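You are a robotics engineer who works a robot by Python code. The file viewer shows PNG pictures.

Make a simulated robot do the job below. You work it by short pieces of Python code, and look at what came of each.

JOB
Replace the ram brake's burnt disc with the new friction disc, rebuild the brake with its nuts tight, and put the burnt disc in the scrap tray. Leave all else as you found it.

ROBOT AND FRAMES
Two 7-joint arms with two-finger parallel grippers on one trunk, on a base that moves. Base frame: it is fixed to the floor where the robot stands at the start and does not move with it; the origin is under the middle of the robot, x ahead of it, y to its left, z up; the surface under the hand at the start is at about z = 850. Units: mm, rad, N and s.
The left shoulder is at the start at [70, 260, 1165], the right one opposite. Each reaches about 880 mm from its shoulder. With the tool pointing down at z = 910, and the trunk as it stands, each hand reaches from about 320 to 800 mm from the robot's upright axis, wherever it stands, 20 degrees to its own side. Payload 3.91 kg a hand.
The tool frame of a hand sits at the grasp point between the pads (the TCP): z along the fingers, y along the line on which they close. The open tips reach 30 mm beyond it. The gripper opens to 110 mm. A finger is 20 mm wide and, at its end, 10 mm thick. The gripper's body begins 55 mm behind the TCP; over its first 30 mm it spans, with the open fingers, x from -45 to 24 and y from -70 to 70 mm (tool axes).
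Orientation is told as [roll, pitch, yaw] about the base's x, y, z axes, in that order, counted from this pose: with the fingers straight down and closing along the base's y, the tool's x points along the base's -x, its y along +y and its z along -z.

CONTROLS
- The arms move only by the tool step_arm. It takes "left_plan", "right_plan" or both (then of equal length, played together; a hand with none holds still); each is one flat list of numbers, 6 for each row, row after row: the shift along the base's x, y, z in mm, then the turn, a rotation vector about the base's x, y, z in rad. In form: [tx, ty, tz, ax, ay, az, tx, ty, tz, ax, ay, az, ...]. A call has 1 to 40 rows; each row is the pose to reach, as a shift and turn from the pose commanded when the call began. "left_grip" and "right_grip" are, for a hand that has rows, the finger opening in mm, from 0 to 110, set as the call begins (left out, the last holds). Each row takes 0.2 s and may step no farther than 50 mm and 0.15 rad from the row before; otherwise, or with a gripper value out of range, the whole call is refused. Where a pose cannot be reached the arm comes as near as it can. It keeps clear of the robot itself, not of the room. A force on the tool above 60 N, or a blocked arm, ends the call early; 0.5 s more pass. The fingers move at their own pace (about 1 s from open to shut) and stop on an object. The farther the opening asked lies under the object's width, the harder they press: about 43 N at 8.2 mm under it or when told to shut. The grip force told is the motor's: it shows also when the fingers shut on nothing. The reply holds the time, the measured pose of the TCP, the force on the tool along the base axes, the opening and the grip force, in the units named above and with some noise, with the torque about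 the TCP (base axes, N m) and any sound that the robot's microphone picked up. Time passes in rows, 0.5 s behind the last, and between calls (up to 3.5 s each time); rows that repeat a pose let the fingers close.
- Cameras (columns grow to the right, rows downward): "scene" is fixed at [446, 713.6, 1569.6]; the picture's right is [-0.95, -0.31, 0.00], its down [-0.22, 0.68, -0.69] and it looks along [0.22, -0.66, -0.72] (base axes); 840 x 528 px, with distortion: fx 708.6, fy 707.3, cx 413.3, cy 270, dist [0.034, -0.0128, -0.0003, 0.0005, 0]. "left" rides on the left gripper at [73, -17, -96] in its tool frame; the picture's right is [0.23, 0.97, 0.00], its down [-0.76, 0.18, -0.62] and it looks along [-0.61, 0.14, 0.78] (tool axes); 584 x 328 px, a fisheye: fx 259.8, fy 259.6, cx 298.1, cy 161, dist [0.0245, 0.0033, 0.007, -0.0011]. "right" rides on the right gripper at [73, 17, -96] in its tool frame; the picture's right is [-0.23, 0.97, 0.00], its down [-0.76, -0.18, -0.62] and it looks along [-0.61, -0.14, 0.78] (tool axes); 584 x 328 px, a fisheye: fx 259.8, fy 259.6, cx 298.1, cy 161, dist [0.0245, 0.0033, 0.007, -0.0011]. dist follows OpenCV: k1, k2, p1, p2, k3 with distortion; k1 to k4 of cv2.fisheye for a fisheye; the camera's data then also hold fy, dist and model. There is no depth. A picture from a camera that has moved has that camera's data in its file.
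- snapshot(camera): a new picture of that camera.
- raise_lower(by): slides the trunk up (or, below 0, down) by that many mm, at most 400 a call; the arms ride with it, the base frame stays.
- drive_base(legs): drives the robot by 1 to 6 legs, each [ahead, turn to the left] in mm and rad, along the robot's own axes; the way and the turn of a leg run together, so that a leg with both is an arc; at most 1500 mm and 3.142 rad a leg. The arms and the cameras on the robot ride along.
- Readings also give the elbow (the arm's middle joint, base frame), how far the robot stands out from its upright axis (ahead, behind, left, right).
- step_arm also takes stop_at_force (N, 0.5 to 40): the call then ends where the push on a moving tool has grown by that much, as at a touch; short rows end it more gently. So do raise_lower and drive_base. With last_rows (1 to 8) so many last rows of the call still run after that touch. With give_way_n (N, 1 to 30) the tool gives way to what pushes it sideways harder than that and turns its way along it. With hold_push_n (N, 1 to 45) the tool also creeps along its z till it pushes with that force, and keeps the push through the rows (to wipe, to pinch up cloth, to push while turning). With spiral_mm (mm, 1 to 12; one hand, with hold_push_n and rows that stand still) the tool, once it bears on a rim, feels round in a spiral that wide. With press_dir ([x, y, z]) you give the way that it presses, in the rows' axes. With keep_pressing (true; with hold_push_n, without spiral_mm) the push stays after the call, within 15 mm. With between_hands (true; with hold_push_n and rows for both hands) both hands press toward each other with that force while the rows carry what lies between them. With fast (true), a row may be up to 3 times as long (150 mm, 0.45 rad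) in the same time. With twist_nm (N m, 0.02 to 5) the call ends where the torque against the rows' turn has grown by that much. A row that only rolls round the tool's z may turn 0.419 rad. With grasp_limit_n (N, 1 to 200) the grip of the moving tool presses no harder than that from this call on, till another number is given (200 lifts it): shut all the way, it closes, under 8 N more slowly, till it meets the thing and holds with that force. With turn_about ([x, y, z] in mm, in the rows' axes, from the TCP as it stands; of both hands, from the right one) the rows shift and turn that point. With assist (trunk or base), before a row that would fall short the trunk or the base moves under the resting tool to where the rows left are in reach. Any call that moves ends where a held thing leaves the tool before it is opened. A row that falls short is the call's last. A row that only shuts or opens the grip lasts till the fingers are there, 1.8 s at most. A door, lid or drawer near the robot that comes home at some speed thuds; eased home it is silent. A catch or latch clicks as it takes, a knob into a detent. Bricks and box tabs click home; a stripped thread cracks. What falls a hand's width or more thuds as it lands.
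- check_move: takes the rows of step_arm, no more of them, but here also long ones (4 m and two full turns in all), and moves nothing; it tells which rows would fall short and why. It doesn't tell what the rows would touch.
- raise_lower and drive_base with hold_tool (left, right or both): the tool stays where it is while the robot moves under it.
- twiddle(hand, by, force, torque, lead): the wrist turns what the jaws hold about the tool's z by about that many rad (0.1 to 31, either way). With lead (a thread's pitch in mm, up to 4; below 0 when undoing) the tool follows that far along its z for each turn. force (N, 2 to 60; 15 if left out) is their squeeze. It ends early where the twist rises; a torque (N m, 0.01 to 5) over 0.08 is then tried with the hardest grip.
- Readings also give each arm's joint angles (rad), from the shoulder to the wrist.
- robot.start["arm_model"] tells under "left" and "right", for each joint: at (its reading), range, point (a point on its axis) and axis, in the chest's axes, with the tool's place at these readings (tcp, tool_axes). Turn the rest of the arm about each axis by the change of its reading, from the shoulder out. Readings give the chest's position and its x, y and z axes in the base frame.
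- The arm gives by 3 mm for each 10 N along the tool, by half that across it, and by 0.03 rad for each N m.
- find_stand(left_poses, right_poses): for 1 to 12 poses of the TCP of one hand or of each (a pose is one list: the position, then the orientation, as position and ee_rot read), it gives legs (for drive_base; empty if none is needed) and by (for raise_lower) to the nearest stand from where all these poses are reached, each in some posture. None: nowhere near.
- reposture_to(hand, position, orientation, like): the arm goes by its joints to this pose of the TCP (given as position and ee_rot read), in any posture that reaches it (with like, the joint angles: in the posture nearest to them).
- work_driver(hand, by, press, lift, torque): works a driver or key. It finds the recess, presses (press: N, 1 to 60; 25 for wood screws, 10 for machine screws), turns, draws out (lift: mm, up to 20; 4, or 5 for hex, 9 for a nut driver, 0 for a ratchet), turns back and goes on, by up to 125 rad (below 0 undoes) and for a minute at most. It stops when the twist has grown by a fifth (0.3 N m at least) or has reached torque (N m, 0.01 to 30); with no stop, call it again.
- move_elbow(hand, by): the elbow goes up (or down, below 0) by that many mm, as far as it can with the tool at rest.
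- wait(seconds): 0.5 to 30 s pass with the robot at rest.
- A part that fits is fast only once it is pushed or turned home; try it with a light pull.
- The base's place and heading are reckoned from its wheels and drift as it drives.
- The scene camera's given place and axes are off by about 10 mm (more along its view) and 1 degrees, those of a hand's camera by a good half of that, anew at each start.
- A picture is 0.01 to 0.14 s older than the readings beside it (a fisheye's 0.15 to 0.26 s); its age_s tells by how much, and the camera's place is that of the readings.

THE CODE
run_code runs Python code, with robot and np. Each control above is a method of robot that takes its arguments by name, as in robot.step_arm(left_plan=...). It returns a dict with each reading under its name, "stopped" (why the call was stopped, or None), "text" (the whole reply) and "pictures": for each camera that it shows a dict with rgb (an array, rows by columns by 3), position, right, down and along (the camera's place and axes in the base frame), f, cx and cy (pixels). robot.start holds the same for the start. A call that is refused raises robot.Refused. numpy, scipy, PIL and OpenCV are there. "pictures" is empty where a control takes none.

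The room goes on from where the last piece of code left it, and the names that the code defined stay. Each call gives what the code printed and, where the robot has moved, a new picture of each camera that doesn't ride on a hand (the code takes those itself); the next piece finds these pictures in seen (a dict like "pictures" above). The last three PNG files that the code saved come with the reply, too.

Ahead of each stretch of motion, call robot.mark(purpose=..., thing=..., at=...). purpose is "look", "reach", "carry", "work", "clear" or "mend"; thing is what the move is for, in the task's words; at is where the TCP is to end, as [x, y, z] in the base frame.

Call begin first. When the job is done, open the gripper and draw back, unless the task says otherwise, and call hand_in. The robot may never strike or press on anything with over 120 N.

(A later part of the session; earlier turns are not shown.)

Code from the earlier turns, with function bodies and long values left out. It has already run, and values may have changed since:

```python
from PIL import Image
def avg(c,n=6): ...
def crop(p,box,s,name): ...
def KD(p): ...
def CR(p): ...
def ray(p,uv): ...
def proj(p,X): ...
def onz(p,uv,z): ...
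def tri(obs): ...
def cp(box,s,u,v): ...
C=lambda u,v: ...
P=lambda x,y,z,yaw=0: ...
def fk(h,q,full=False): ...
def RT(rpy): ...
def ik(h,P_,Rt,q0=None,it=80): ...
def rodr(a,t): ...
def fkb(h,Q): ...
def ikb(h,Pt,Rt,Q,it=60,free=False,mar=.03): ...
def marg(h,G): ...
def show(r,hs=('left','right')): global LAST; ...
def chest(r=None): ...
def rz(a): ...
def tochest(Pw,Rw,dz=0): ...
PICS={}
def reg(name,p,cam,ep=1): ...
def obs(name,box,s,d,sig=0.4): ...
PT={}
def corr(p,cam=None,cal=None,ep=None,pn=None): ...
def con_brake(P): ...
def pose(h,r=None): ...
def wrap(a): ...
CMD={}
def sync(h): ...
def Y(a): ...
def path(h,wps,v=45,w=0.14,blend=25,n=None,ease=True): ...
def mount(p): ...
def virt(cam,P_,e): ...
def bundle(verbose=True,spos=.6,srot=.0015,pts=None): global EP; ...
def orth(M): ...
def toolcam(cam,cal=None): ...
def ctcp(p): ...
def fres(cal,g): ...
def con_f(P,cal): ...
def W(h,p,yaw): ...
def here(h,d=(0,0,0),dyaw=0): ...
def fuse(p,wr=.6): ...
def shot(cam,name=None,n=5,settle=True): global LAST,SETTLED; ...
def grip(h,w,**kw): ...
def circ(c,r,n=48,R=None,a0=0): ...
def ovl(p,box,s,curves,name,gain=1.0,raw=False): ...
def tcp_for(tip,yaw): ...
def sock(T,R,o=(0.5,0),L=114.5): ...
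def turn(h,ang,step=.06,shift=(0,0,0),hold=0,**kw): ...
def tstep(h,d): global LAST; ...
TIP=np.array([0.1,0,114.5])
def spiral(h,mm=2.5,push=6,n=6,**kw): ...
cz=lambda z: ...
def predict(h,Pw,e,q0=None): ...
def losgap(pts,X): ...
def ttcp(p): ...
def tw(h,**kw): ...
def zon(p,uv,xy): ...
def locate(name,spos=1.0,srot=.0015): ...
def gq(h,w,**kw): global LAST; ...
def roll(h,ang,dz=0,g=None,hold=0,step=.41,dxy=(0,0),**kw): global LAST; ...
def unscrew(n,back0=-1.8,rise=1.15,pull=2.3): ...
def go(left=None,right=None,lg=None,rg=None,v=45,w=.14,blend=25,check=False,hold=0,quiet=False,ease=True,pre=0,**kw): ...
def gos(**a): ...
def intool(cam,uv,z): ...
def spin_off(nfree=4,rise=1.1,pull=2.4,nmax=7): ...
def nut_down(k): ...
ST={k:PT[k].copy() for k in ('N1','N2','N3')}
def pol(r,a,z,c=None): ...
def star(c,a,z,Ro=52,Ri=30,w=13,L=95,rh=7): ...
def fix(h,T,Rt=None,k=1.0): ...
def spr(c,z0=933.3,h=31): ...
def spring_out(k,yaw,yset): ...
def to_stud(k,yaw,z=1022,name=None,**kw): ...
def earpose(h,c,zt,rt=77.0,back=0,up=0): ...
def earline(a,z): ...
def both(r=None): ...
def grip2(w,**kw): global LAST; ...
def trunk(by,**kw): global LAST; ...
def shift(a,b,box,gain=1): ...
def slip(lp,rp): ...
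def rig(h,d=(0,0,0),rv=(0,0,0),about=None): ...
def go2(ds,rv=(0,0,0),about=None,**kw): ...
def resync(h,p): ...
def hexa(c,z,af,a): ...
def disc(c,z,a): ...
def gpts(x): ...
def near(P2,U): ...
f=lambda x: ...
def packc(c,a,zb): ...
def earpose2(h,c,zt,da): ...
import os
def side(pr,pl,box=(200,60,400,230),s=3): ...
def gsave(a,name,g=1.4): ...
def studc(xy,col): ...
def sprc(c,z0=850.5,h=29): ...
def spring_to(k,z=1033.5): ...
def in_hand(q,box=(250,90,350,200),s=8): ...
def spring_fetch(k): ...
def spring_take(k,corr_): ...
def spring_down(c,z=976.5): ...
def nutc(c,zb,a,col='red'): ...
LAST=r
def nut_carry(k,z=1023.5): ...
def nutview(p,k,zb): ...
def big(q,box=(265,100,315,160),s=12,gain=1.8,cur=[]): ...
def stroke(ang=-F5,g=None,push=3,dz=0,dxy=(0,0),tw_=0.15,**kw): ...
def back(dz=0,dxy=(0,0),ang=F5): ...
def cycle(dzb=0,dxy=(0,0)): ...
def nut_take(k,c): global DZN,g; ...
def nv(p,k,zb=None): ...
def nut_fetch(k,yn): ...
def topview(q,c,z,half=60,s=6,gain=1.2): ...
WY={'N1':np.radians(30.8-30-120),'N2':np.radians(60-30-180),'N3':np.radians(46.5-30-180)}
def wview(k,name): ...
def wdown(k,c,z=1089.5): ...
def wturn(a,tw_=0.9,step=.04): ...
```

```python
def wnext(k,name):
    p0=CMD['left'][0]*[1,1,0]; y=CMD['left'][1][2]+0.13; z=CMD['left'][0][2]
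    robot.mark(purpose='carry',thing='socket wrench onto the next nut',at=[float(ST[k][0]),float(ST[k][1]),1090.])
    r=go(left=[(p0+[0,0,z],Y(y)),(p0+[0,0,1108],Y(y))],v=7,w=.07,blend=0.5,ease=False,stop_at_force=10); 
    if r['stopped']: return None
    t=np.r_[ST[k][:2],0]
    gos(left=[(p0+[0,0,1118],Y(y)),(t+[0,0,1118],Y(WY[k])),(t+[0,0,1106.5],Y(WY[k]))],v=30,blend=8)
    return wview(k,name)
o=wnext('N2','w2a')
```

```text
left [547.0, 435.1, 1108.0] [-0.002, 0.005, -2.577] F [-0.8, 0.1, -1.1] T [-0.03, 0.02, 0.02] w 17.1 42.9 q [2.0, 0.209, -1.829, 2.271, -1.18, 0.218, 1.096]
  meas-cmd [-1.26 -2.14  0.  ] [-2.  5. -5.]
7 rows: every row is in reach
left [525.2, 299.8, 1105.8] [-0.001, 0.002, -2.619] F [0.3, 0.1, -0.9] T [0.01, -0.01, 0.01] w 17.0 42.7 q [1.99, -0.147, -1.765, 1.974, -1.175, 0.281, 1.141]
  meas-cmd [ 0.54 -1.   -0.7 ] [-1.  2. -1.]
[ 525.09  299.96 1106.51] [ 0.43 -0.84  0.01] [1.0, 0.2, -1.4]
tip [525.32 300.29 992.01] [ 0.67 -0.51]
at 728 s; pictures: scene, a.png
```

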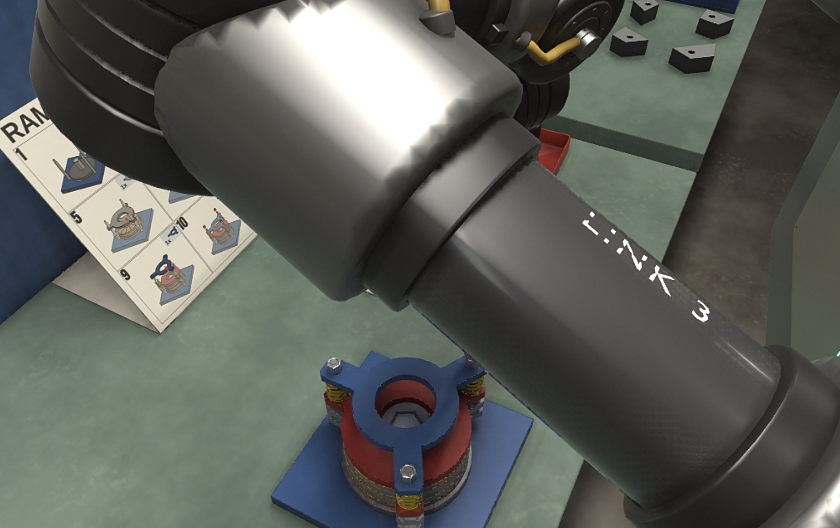

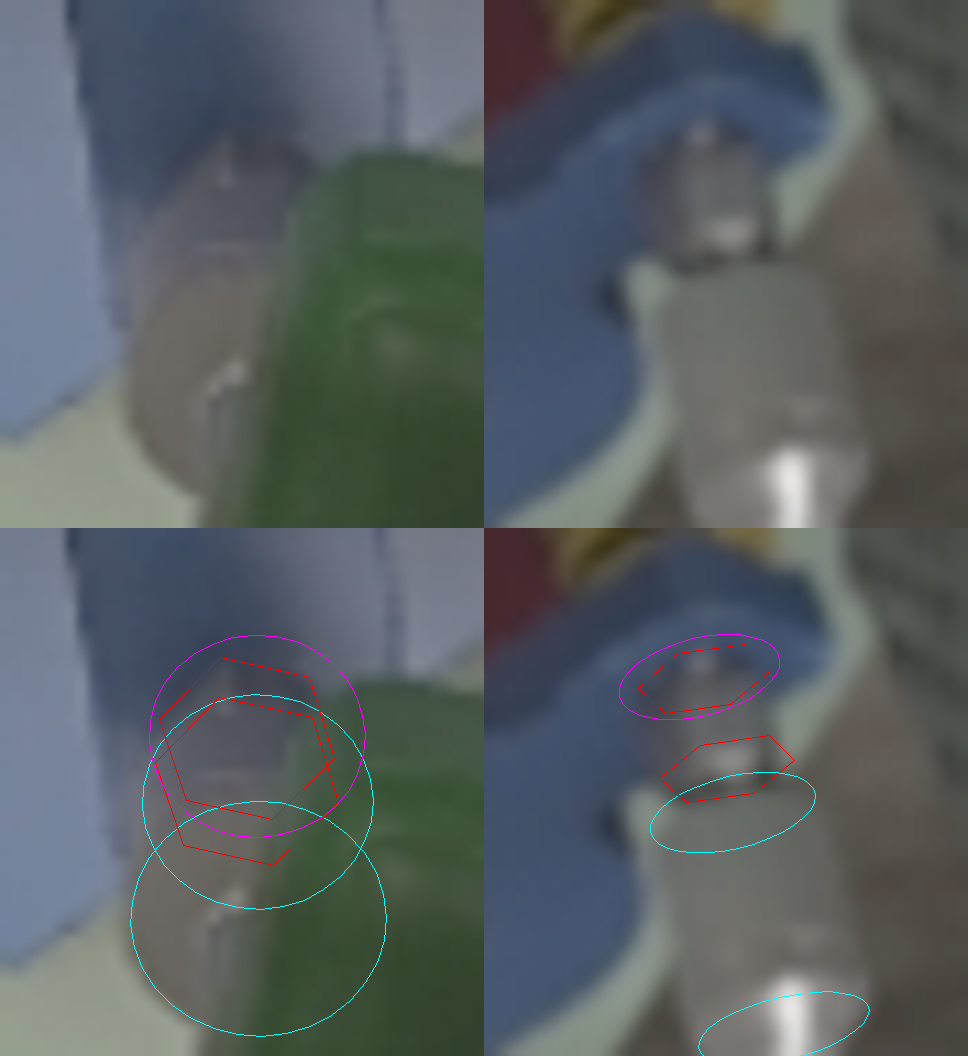

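```python
r=wdown('N2',[0,0.1],1090.3)
```

```text
left [524.6, 300.2, 1088.9] [0.001, 0.001, -2.618] F [0.5, -1.4, -1.8] T [-0.06, -0.05, -0.01] w 17.0 42.9 q [1.962, -0.157, -1.799, 1.979, -1.154, 0.239, 1.145]
  meas-cmd [-0.06 -0.7  -1.4 ] [ 1.  1. -0.]
[array([ 524.66,  300.9 , 1090.3 ]), array([ 0.  ,  0.  , -2.62])]
at 730 s; pictures: scene
```

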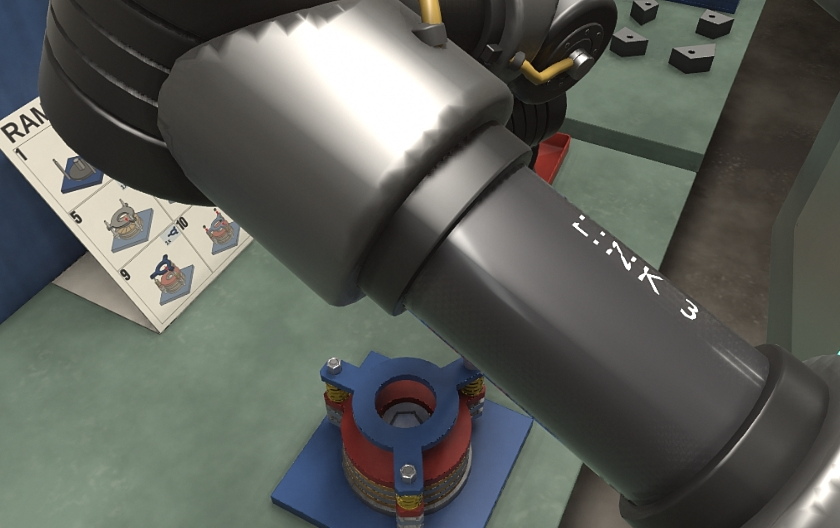

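```python
robot.mark(purpose='work',thing='nut: tighten with the socket wrench',at=[524.7,300.8,1090])
r=wturn(-0.52,1.25,step=.045)
```

```text
left [525.1, 299.8, 1088.4] [-0.004, -0.001, -3.108] F [-1.4, 0.4, -3.6] T [0.01, -0.01, 0.98] w 17.1 42.8 q [1.995, -0.164, -1.833, 1.977, -1.105, 0.257, 0.66]
left joints allow a turn about the tool's z of: [3.665, -2.443]
  yaw cmd -3.138
at 734 s; pictures: scene
```

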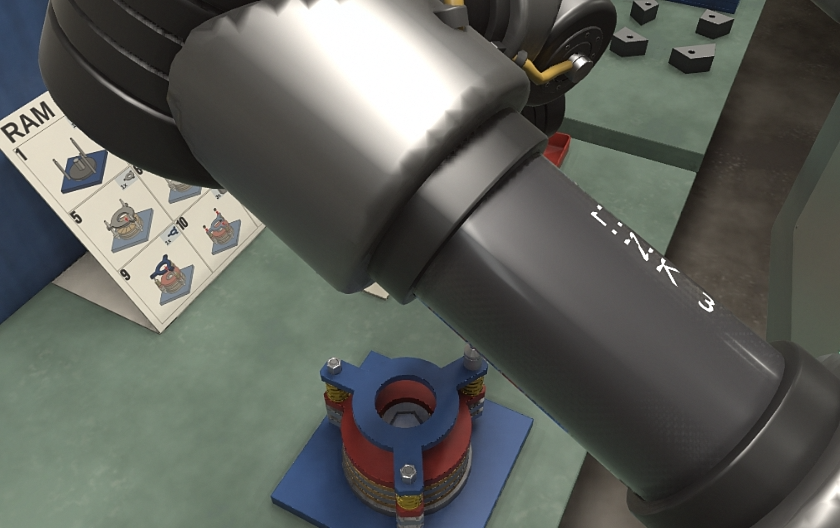

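```python
r=turn('left',-0.10,step=.035,hold=1); print(CMD['left'])
```

```text
left [524.6, 299.8, 1088.4] [0.001, -0.001, 3.087] F [-1.5, 0.6, -2.5] T [0.02, 0.01, 1.27] w 19.1 43.6 q [1.998, -0.164, -1.834, 1.979, -1.098, 0.258, 0.574]
left joints allow a turn about the tool's z of: [3.491, -2.443]
[array([ 524.66,  300.9 , 1090.3 ]), array([ 0.  ,  0.  , -3.24])]
at 735 s; pictures: scene
```

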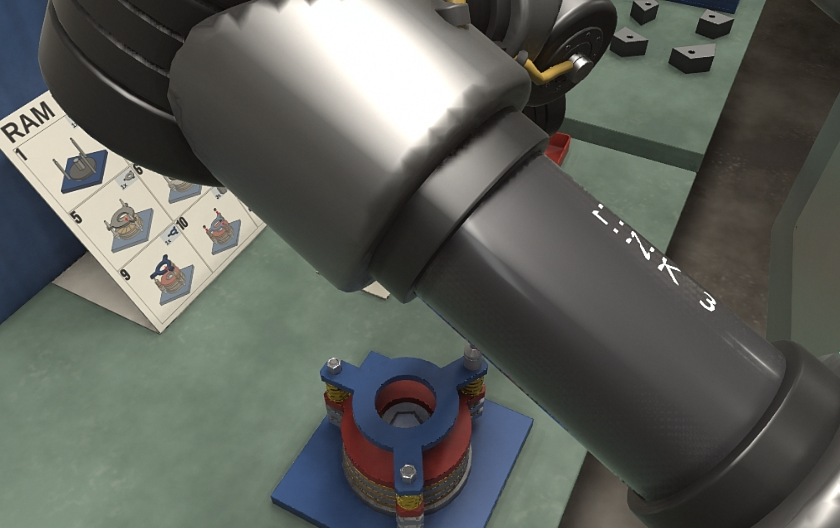

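```python
def wlift(back_):
    p0=CMD['left'][0]*[1,1,0]; y=CMD['left'][1][2]+back_; z=CMD['left'][0][2]
    return go(left=[(p0+[0,0,z],Y(y)),(p0+[0,0,1108],Y(y))],v=7,w=.07,blend=0.5,ease=False,stop_at_force=10)
robot.mark(purpose='carry',thing='socket wrench onto the next nut',at=[654.6,348.4,1090.])
r=wlift(0.2)
if not r['stopped']:
    p0=CMD['left'][0]*[1,1,0]; y=CMD['left'][1][2]; t=np.r_[ST['N3'][:2],0]
    gos(left=[(p0+[0,0,1118],Y(y)),(t+[0,0,1118],Y(WY['N3'])),(t+[0,0,1106.5],Y(WY['N3']))],v=30,blend=8)
    pl_,p=wview('N3','w3a')
    Image.fromarray(np.hstack([np.array(crop(q,(250,20,380,200),4,'x.png')) for q in (PICS['w1a'][0],pl_)])).save('b.png'); os.remove('x.png')
```

```text
left [525.0, 300.2, 1108.7] [-0.001, -0.001, -3.039] F [-0.4, 0.9, -0.9] T [-0.03, 0.02, -0.02] w 17.4 43.0 q [2.021, -0.148, -1.791, 1.977, -1.131, 0.298, 0.724]
  meas-cmd [ 0.34 -0.7   0.7 ] [-1. -1. -1.]
7 rows: every row is in reach
left [653.2, 346.6, 1107.9] [-0.005, 0.005, -2.858] F [0.6, 0.1, -1.2] T [0.03, -0.01, 0.03] w 17.3 43.0 q [1.993, -0.012, -1.955, 1.684, -1.145, 0.374, 0.457]
  meas-cmd [-1.36 -1.77  1.4 ] [-5.  5. -4.]
[ 652.91  346.61 1108.09] [-1.65 -1.76  1.59] [-0.5, 0.0, -1.6]
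tip [653.36 347.5  993.6 ] [-1.2  -0.87]
at 739 s; pictures: scene, a.png, b.png
```

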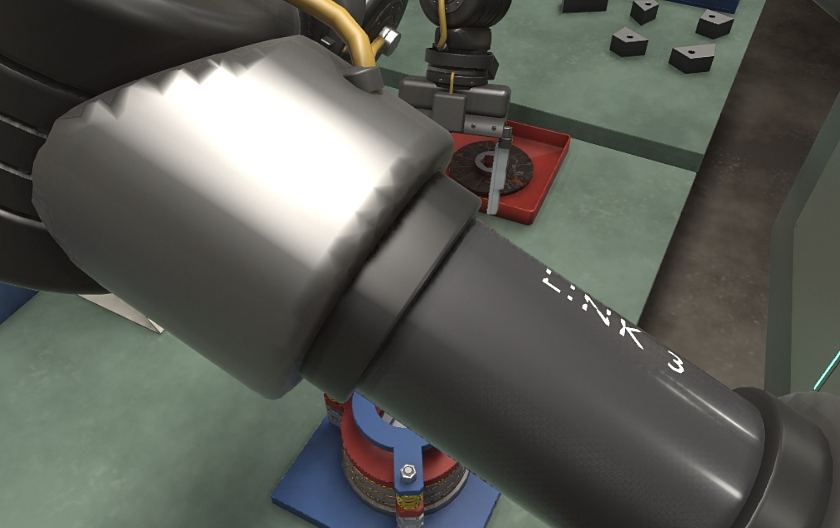

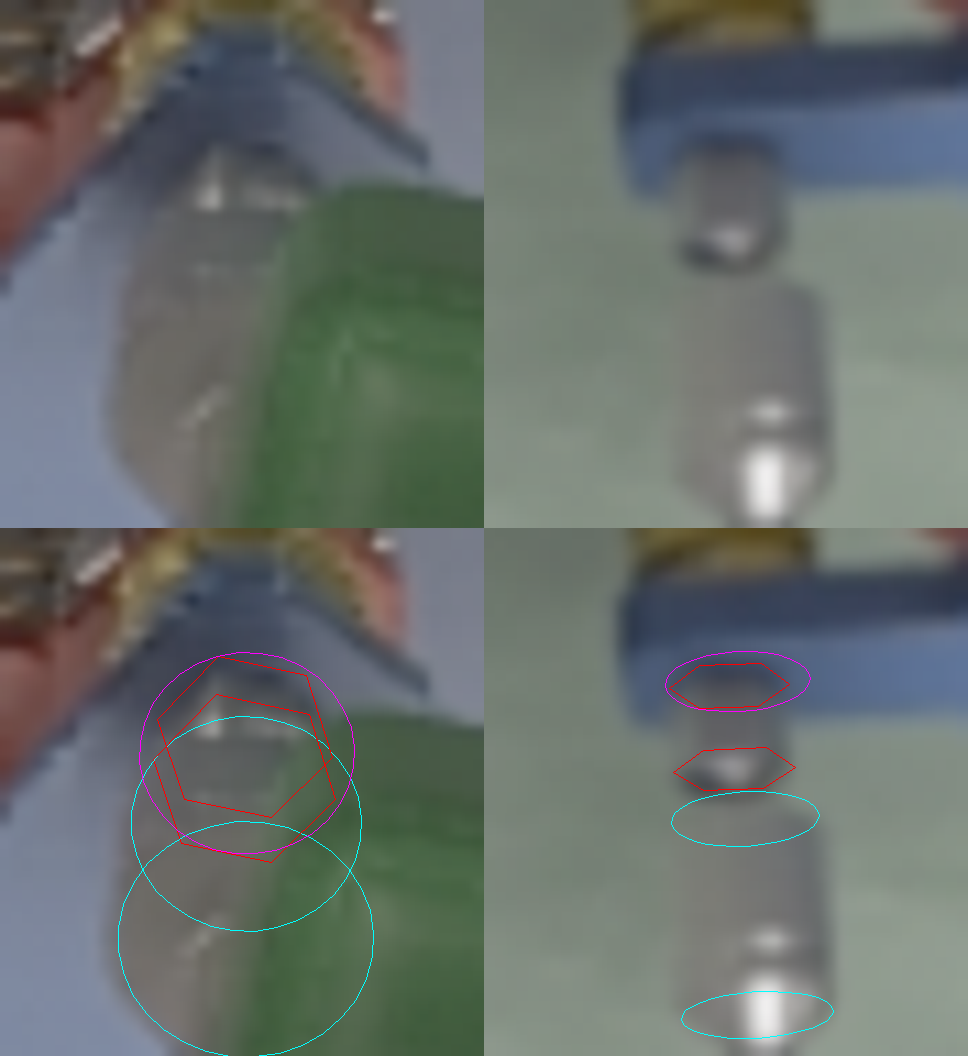

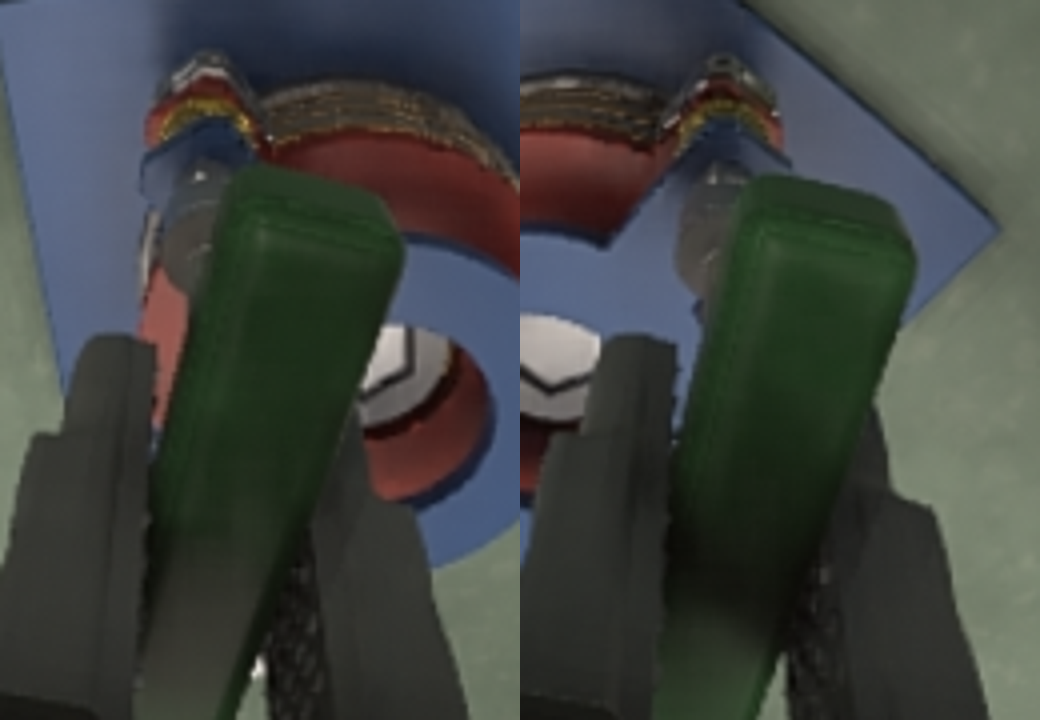

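```python
r=wdown('N3',[0.6,0.0],1090.0)
```

```text
left [654.1, 346.9, 1089.8] [-0.006, 0.006, -2.859] F [-0.2, 0.4, -0.9] T [-0.02, -0.02, 0.0] w 17.3 43.1 q [1.958, -0.017, -1.97, 1.679, -1.134, 0.339, 0.456]
  meas-cmd [-1.06 -1.47 -0.2 ] [-6.  6. -5.]
[array([ 655.16,  348.37, 1090.  ]), array([ 0.  ,  0.  , -2.85])]
at 741 s; pictures: scene
```

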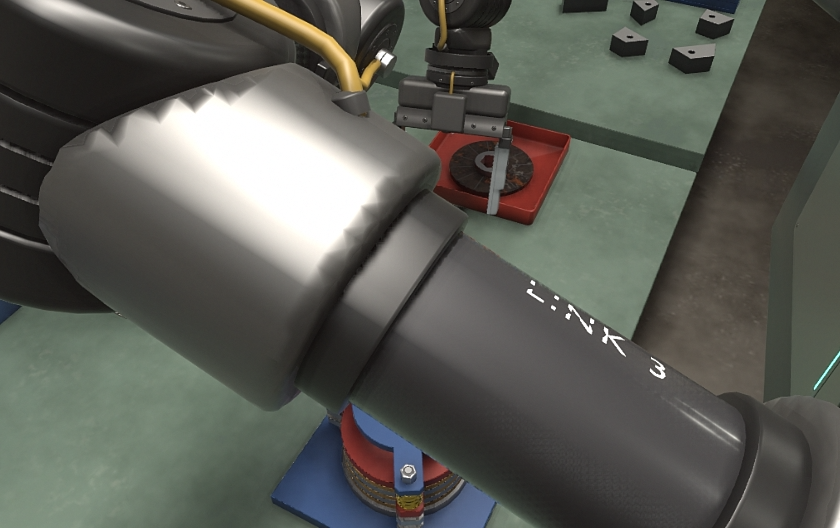

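```python
robot.mark(purpose='work',thing='nut: tighten with the socket wrench',at=[654.6,348.4,1090])
r=wturn(-0.57,1.35,step=.045)
if not r['stopped'] and r['left_ft_torque'][2]<1.17 and r['left_grip_width']<18.3:
    a=float(np.clip((1.27-r['left_ft_torque'][2])/2.8,0.03,0.12)); r=turn('left',-a,step=.035,hold=1); print(CMD['left'])
```

```text
STOPPED: stopped in row 14 (left hand): the torque grew by the amount asked; the commanded pose is now the measured one
left [655.1, 348.1, 1090.3] [-0.002, -0.003, 2.901] F [-0.3, 1.4, -3.1] T [-0.02, 0.01, 0.61] w 18.1 42.8 q [2.002, -0.03, -2.039, 1.691, -1.045, 0.375, -0.042]
left joints allow a turn about the tool's z of: [3.142, -3.142]
  yaw cmd -3.382
at 745 s; pictures: scene
```

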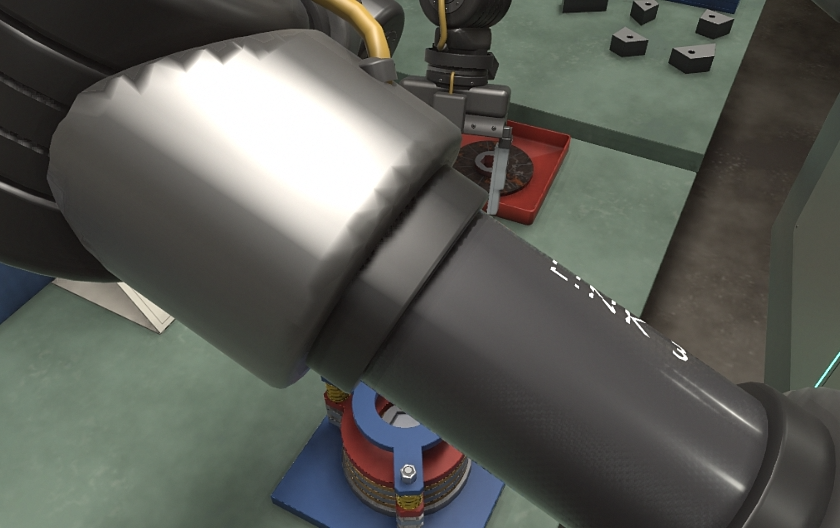

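```python
CMD['left'][0][:2]=[655.1,348.2]
robot.mark(purpose='carry',thing='socket wrench back into its block',at=[858.3,648.5,970.])
r=wlift(0.13)
if not r['stopped']:
    p0=CMD['left'][0]*[1,1,0]; y=CMD['left'][1][2]; t=np.array([858.3,648.6,0])
    gos(left=[(p0+[0,0,1122],Y(y+.1)),(p0*.5+t*.5+[0,0,1112],Y((y-1.733)/2)),(t+[0,0,1060],Y(-1.80)),(t+[0,0,1014],Y(-1.733))],v=40,blend=12)
    pl_=shot('left','wb1'); print(pl_['T'],pl_['off'])
    A=[]
    for q in (PICS['l27'][0],pl_):
        tip=q['T']+q['Rt']@TIP
        A.append(np.array(ovl(q,(265,30,345,120),8,[(circ(tip,9,32),'cyan'),(circ(tip+[0,0,25],9,32),'cyan'),(circ(PT['BH'],10.5,32),'red'),(circ(np.r_[tip[:2],PT['BH'][2]],9,32),'magenta')],None,gain=1.3)))
    Image.fromarray(np.hstack(A)).save('a.png'); print(PT['BH'],tip)
```

```text
left [655.1, 348.1, 1108.3] [-0.004, 0.0, 3.019] F [0.1, -0.3, -1.0] T [0.04, 0.01, 0.01] w 17.0 42.6 q [2.025, -0.023, -2.0, 1.688, -1.086, 0.401, 0.068]
  meas-cmd [ 0.  -0.1  0.3] [ -4.   0. -12.]
14 rows: every row is in reach
left [859.6, 646.1, 1013.9] [-0.005, 0.001, -1.737] F [0.3, -0.2, -0.6] T [0.01, 0.01, -0.02] w 16.9 42.9 q [1.707, 0.284, -2.25, 0.82, -1.168, 0.524, 0.482]
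  meas-cmd [ 1.3 -2.5 -0.1] [-5.  1. -4.]
[ 859.    645.72 1014.6 ] [ 0.7  -2.88  0.6 ]
[857.96 648.53 889.1 ] [858.41 646.01 900.11]
at 750 s; pictures: scene, a.png
```

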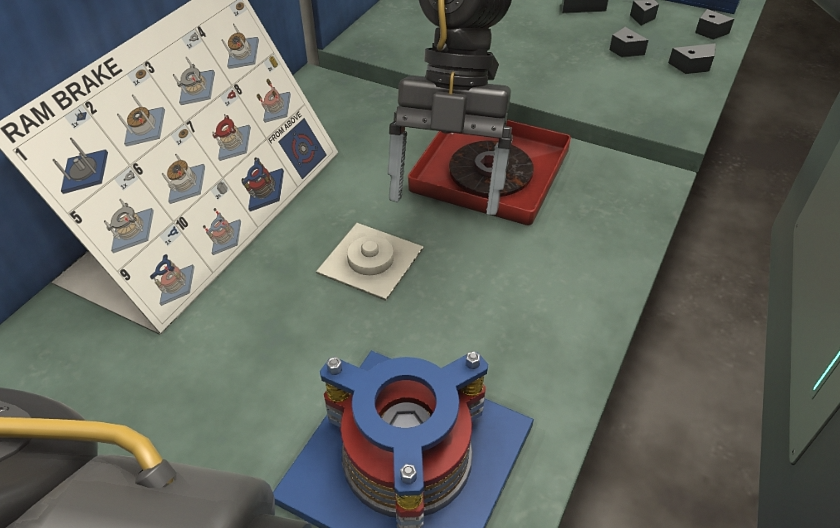

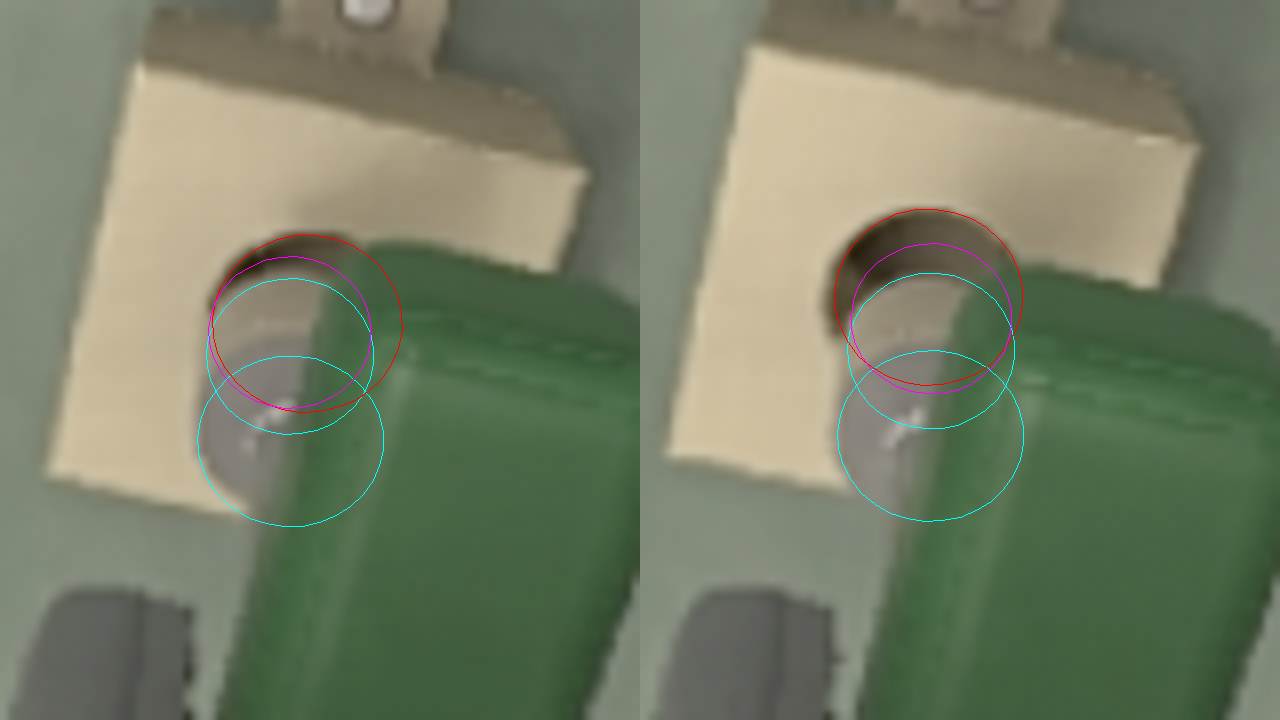

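```python
t=CMD['left'][0].copy(); t[:2]+=[-0.5,2.3]
r=go(left=[(np.r_[t[:2],1009],Y(-1.733)),(np.r_[t[:2],967.5],Y(-1.733))],v=4,blend=1,stop_at_force=4,ease=False); print(CMD['left'])
```

```text
STOPPED: stopped in row 5 (left hand): the force on the tool changed by as much as was asked; the commanded pose now lies on the row's line, as far along as the tool got
left [857.7, 649.4, 1002.1] [-0.005, -0.001, -1.739] F [0.5, -0.5, 1.0] T [-0.03, -0.01, 0.01] w 16.9 43.2 q [1.686, 0.293, -2.244, 0.819, -1.154, 0.51, 0.478]
[array([ 857.8 ,  650.9 , 1002.11]), array([ 0.  ,  0.  , -1.73])]
at 752 s; pictures: scene
```

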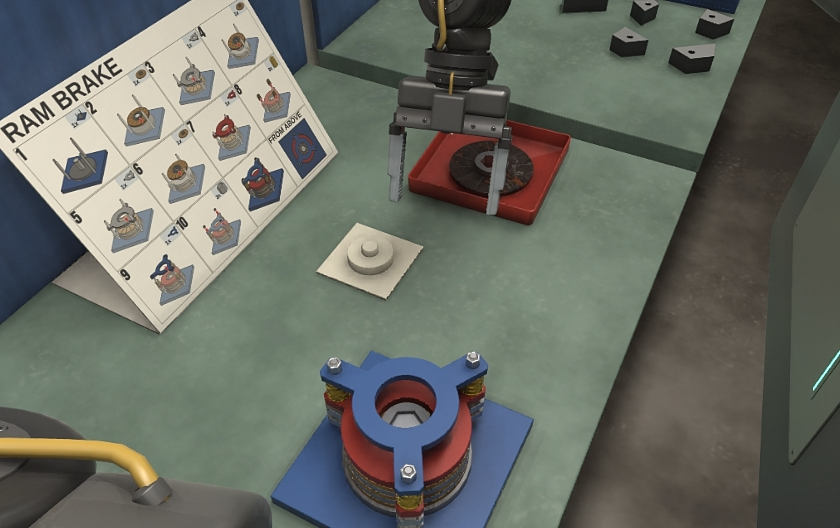

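```python
pl_=shot('left','wb2'); print(pl_['T'],pl_['off'],LAST['left_force'],LAST['left_ft_torque'])
tip=pl_['T']+pl_['Rt']@TIP; print(tip)
Image.fromarray(np.hstack([np.array(ovl(pl_,(275,45,335,115),11,c_,None,gain=1.3)) for c_ in ([],[(circ(tip,9,32),'cyan'),(circ(tip+[0,0,25],9,32),'cyan'),(circ(PT['BH'],10.5,32),'red')])])).save('a.png')
```

```text
[ 857.76  649.57 1002.83] [-0.04 -1.33  0.71] [0.4, -0.8, 0.7] [-0.04, 0.02, 0.01]
[857.15 649.55 888.33]
at 752 s; pictures: scene, a.png
```

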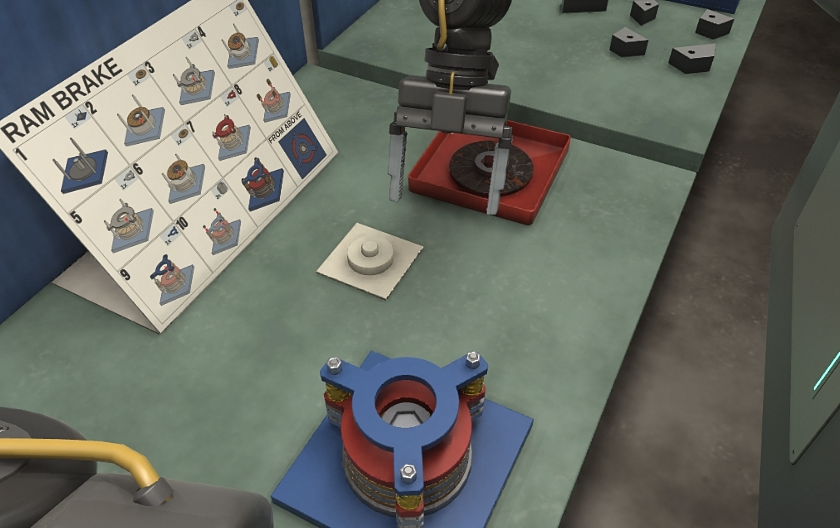

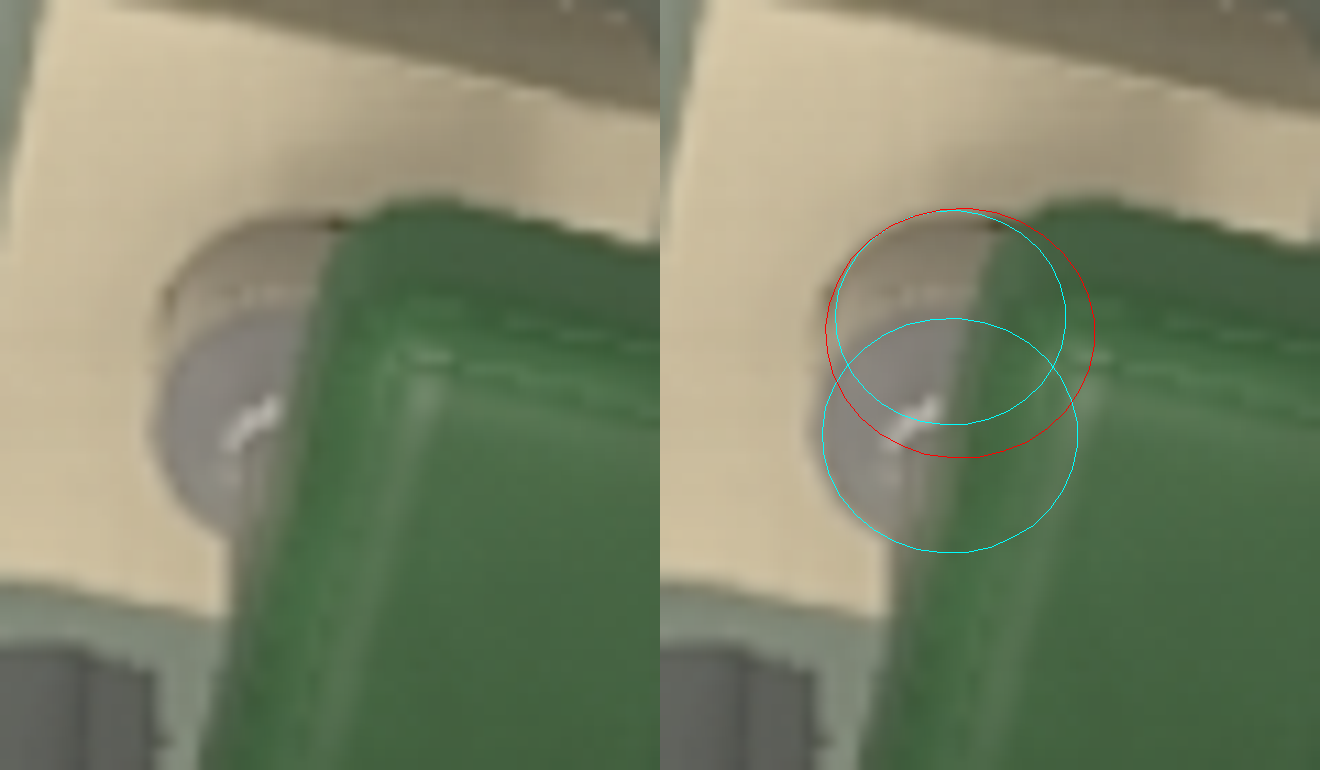

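```python
t=CMD['left'][0].copy(); t[:2]+=[0.8,-0.9]
r=go(left=[(np.r_[t[:2],1002.6],Y(-1.733)),(np.r_[t[:2],1001],Y(-1.733)),(np.r_[t[:2],967.5],Y(-1.733))],v=3,blend=0.3,stop_at_force=5,ease=False,pre=0); print(CMD['left'])
```

```text
STOPPED: stopped in row 4 (left hand): the force on the tool changed by as much as was asked; the commanded pose now lies on the row's line, as far along as the tool got
left [857.4, 649.1, 1002.1] [-0.005, 0.001, -1.739] F [0.1, 0.2, 0.5] T [0.02, 0.0, 0.01] w 16.9 42.7 q [1.686, 0.293, -2.244, 0.817, -1.154, 0.51, 0.476]
[array([ 858.23,  650.42, 1001.57]), array([ 0.  ,  0.  , -1.73])]
at 753 s; pictures: scene
```

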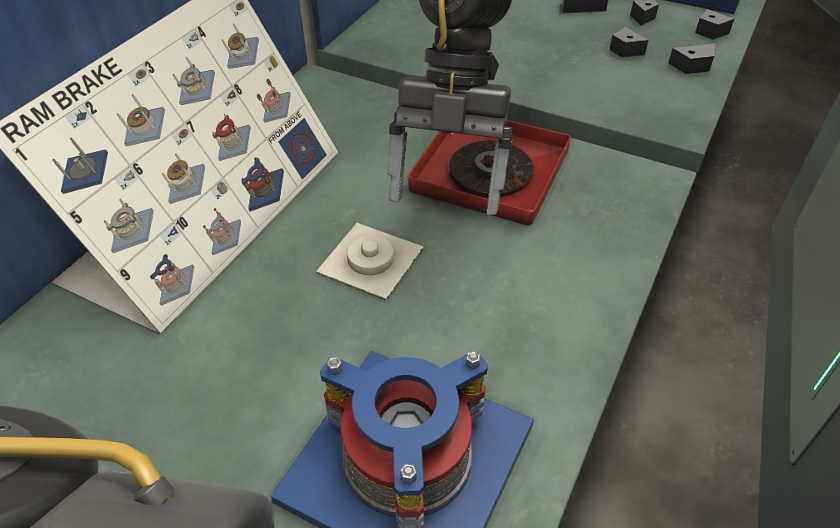

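```python
d=np.array([0.9,-0.9]); rows=[[d[0]*.5,d[1]*.5,1.5],[d[0],d[1],1.8],[d[0],d[1],1.5],[d[0],d[1],0]]+[[d[0],d[1],-z] for z in np.arange(2,35,3.2)]
r=robot.step_arm(left_plan=[float(a) for x in rows for a in list(x)+[0,0,0]],stop_at_force=5); show(r,('left',))
CMD['left'][0]=np.array(r['left_position'],float)
pl_=shot('left','wb3'); print(pl_['T'],LAST['left_force'],LAST['left_ft_torque'])
tip=pl_['T']+pl_['Rt']@TIP; print(tip)
Image.fromarray(np.hstack([np.array(ovl(pl_,(265,35,345,125),8,c_,None,gain=1.3)) for c_ in ([],[(circ(tip,9,32),'cyan'),(circ(tip+[0,0,25],9,32),'cyan'),(circ(PT['BH'],10.5,32),'red')])])).save('a.png')
```

```text
left [859.3, 649.7, 968.6] [-0.003, 0.001, -1.739] F [0.2, -0.1, -1.2] T [0.02, -0.02, 0.03] w 16.9 43.1 q [1.623, 0.279, -2.225, 0.759, -1.138, 0.485, 0.454]
[859.1  649.63 968.63] [1.1, -0.4, 1.1] [-0.02, -0.04, 0.02]
[858.72 649.91 854.13]
at 757 s; pictures: scene, a.png
```

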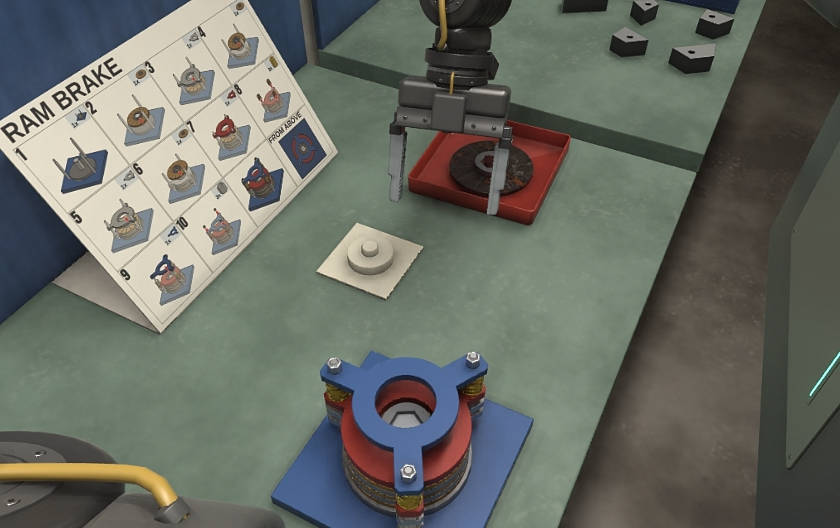

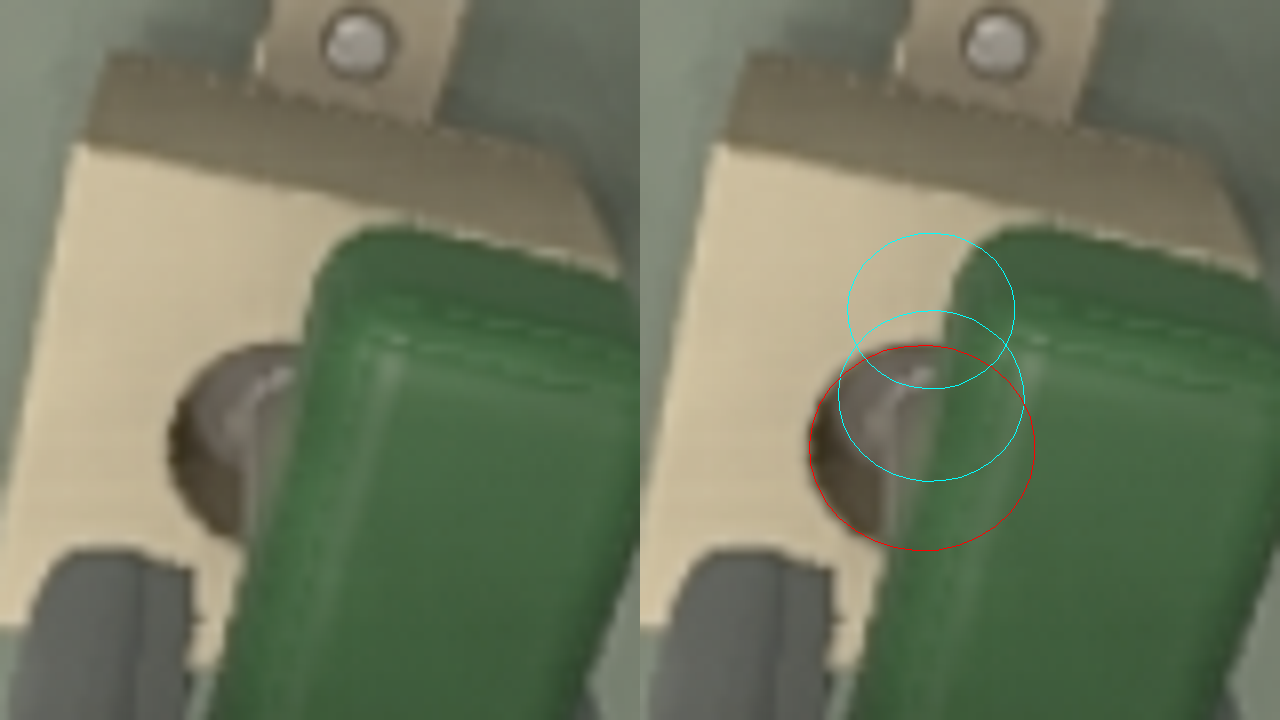

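```python
robot.mark(purpose='clear',thing='socket wrench',at=[690,640,1080])
gq('left',50)
p0=CMD['left'][0]*[1,1,0]
r=go(left=[(p0+[0,0,1030],Y(-1.737))],v=25,ease=False,quiet=True) if False else None
gos(left=[(p0+[0,0,1045],Y(-1.737)),(np.array([690,650,1085.]),np.array([0,-0.35,-1.6]))],v=35,blend=15)
pl_=shot('left','fin_l'); p=shot('right','fin_r'); s=shot('scene','fin_s',n=8); both()
gsave(np.vstack([side(pl_,pl_,(0,0,584,328),2)[:,:1168],side(p,p,(0,0,584,328),2)[:,:1168]]),'b.png',1.15)
first=robot.start['pictures']['scene']['rgb']
Image.fromarray(np.vstack([first,s['rgb']])).resize((1260,1584),Image.BICUBIC).save('a.png')
bx=(290,330,520,528)
Image.fromarray(np.hstack([np.array(Image.fromarray(x).crop(bx).resize((805,693),Image.BICUBIC)) for x in (first,s['rgb'])])).save('c.png')
```

```text
grip 50.0 0.1 F [1.0, -0.3, 0.4] T [-0.01, 0.02, -0.01]  t 758.0
9 rows: every row is in reach
left [688.8, 647.4, 1082.2] [0.001, -0.352, -1.606] F [0.6, -0.5, 0.4] T [0.04, 0.01, 0.03] w 50.0 0.0 q [1.798, 0.935, -1.801, 1.841, -1.199, 0.323, 0.976]
  meas-cmd [-1.2 -2.6 -2.8] [ 1. -2. -6.]
   left [688.7, 647.5, 1082.0] [0.0, -0.352, -1.606] F [0.6, 0.6, 0.2] T [-0.01, 0.03, 0.01] w 50.0 0.1
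   right [601.2, 140.0, 1070.4] [-0.003, -0.45, 1.669] F [0.5, -0.1, 0.2] T [-0.02, 0.03, -0.05] w 96.1 0.0
   chest [167.7, 364.8, 1301.2] [-810.0, 130.0]  ['left_mean force: [-0.25, -0.23, -0.06]', 'right_mean force: [-0.02, -0.16, 0.14]'] t 760.9
at 761 s; pictures: scene, b.png, a.png, c.png
```

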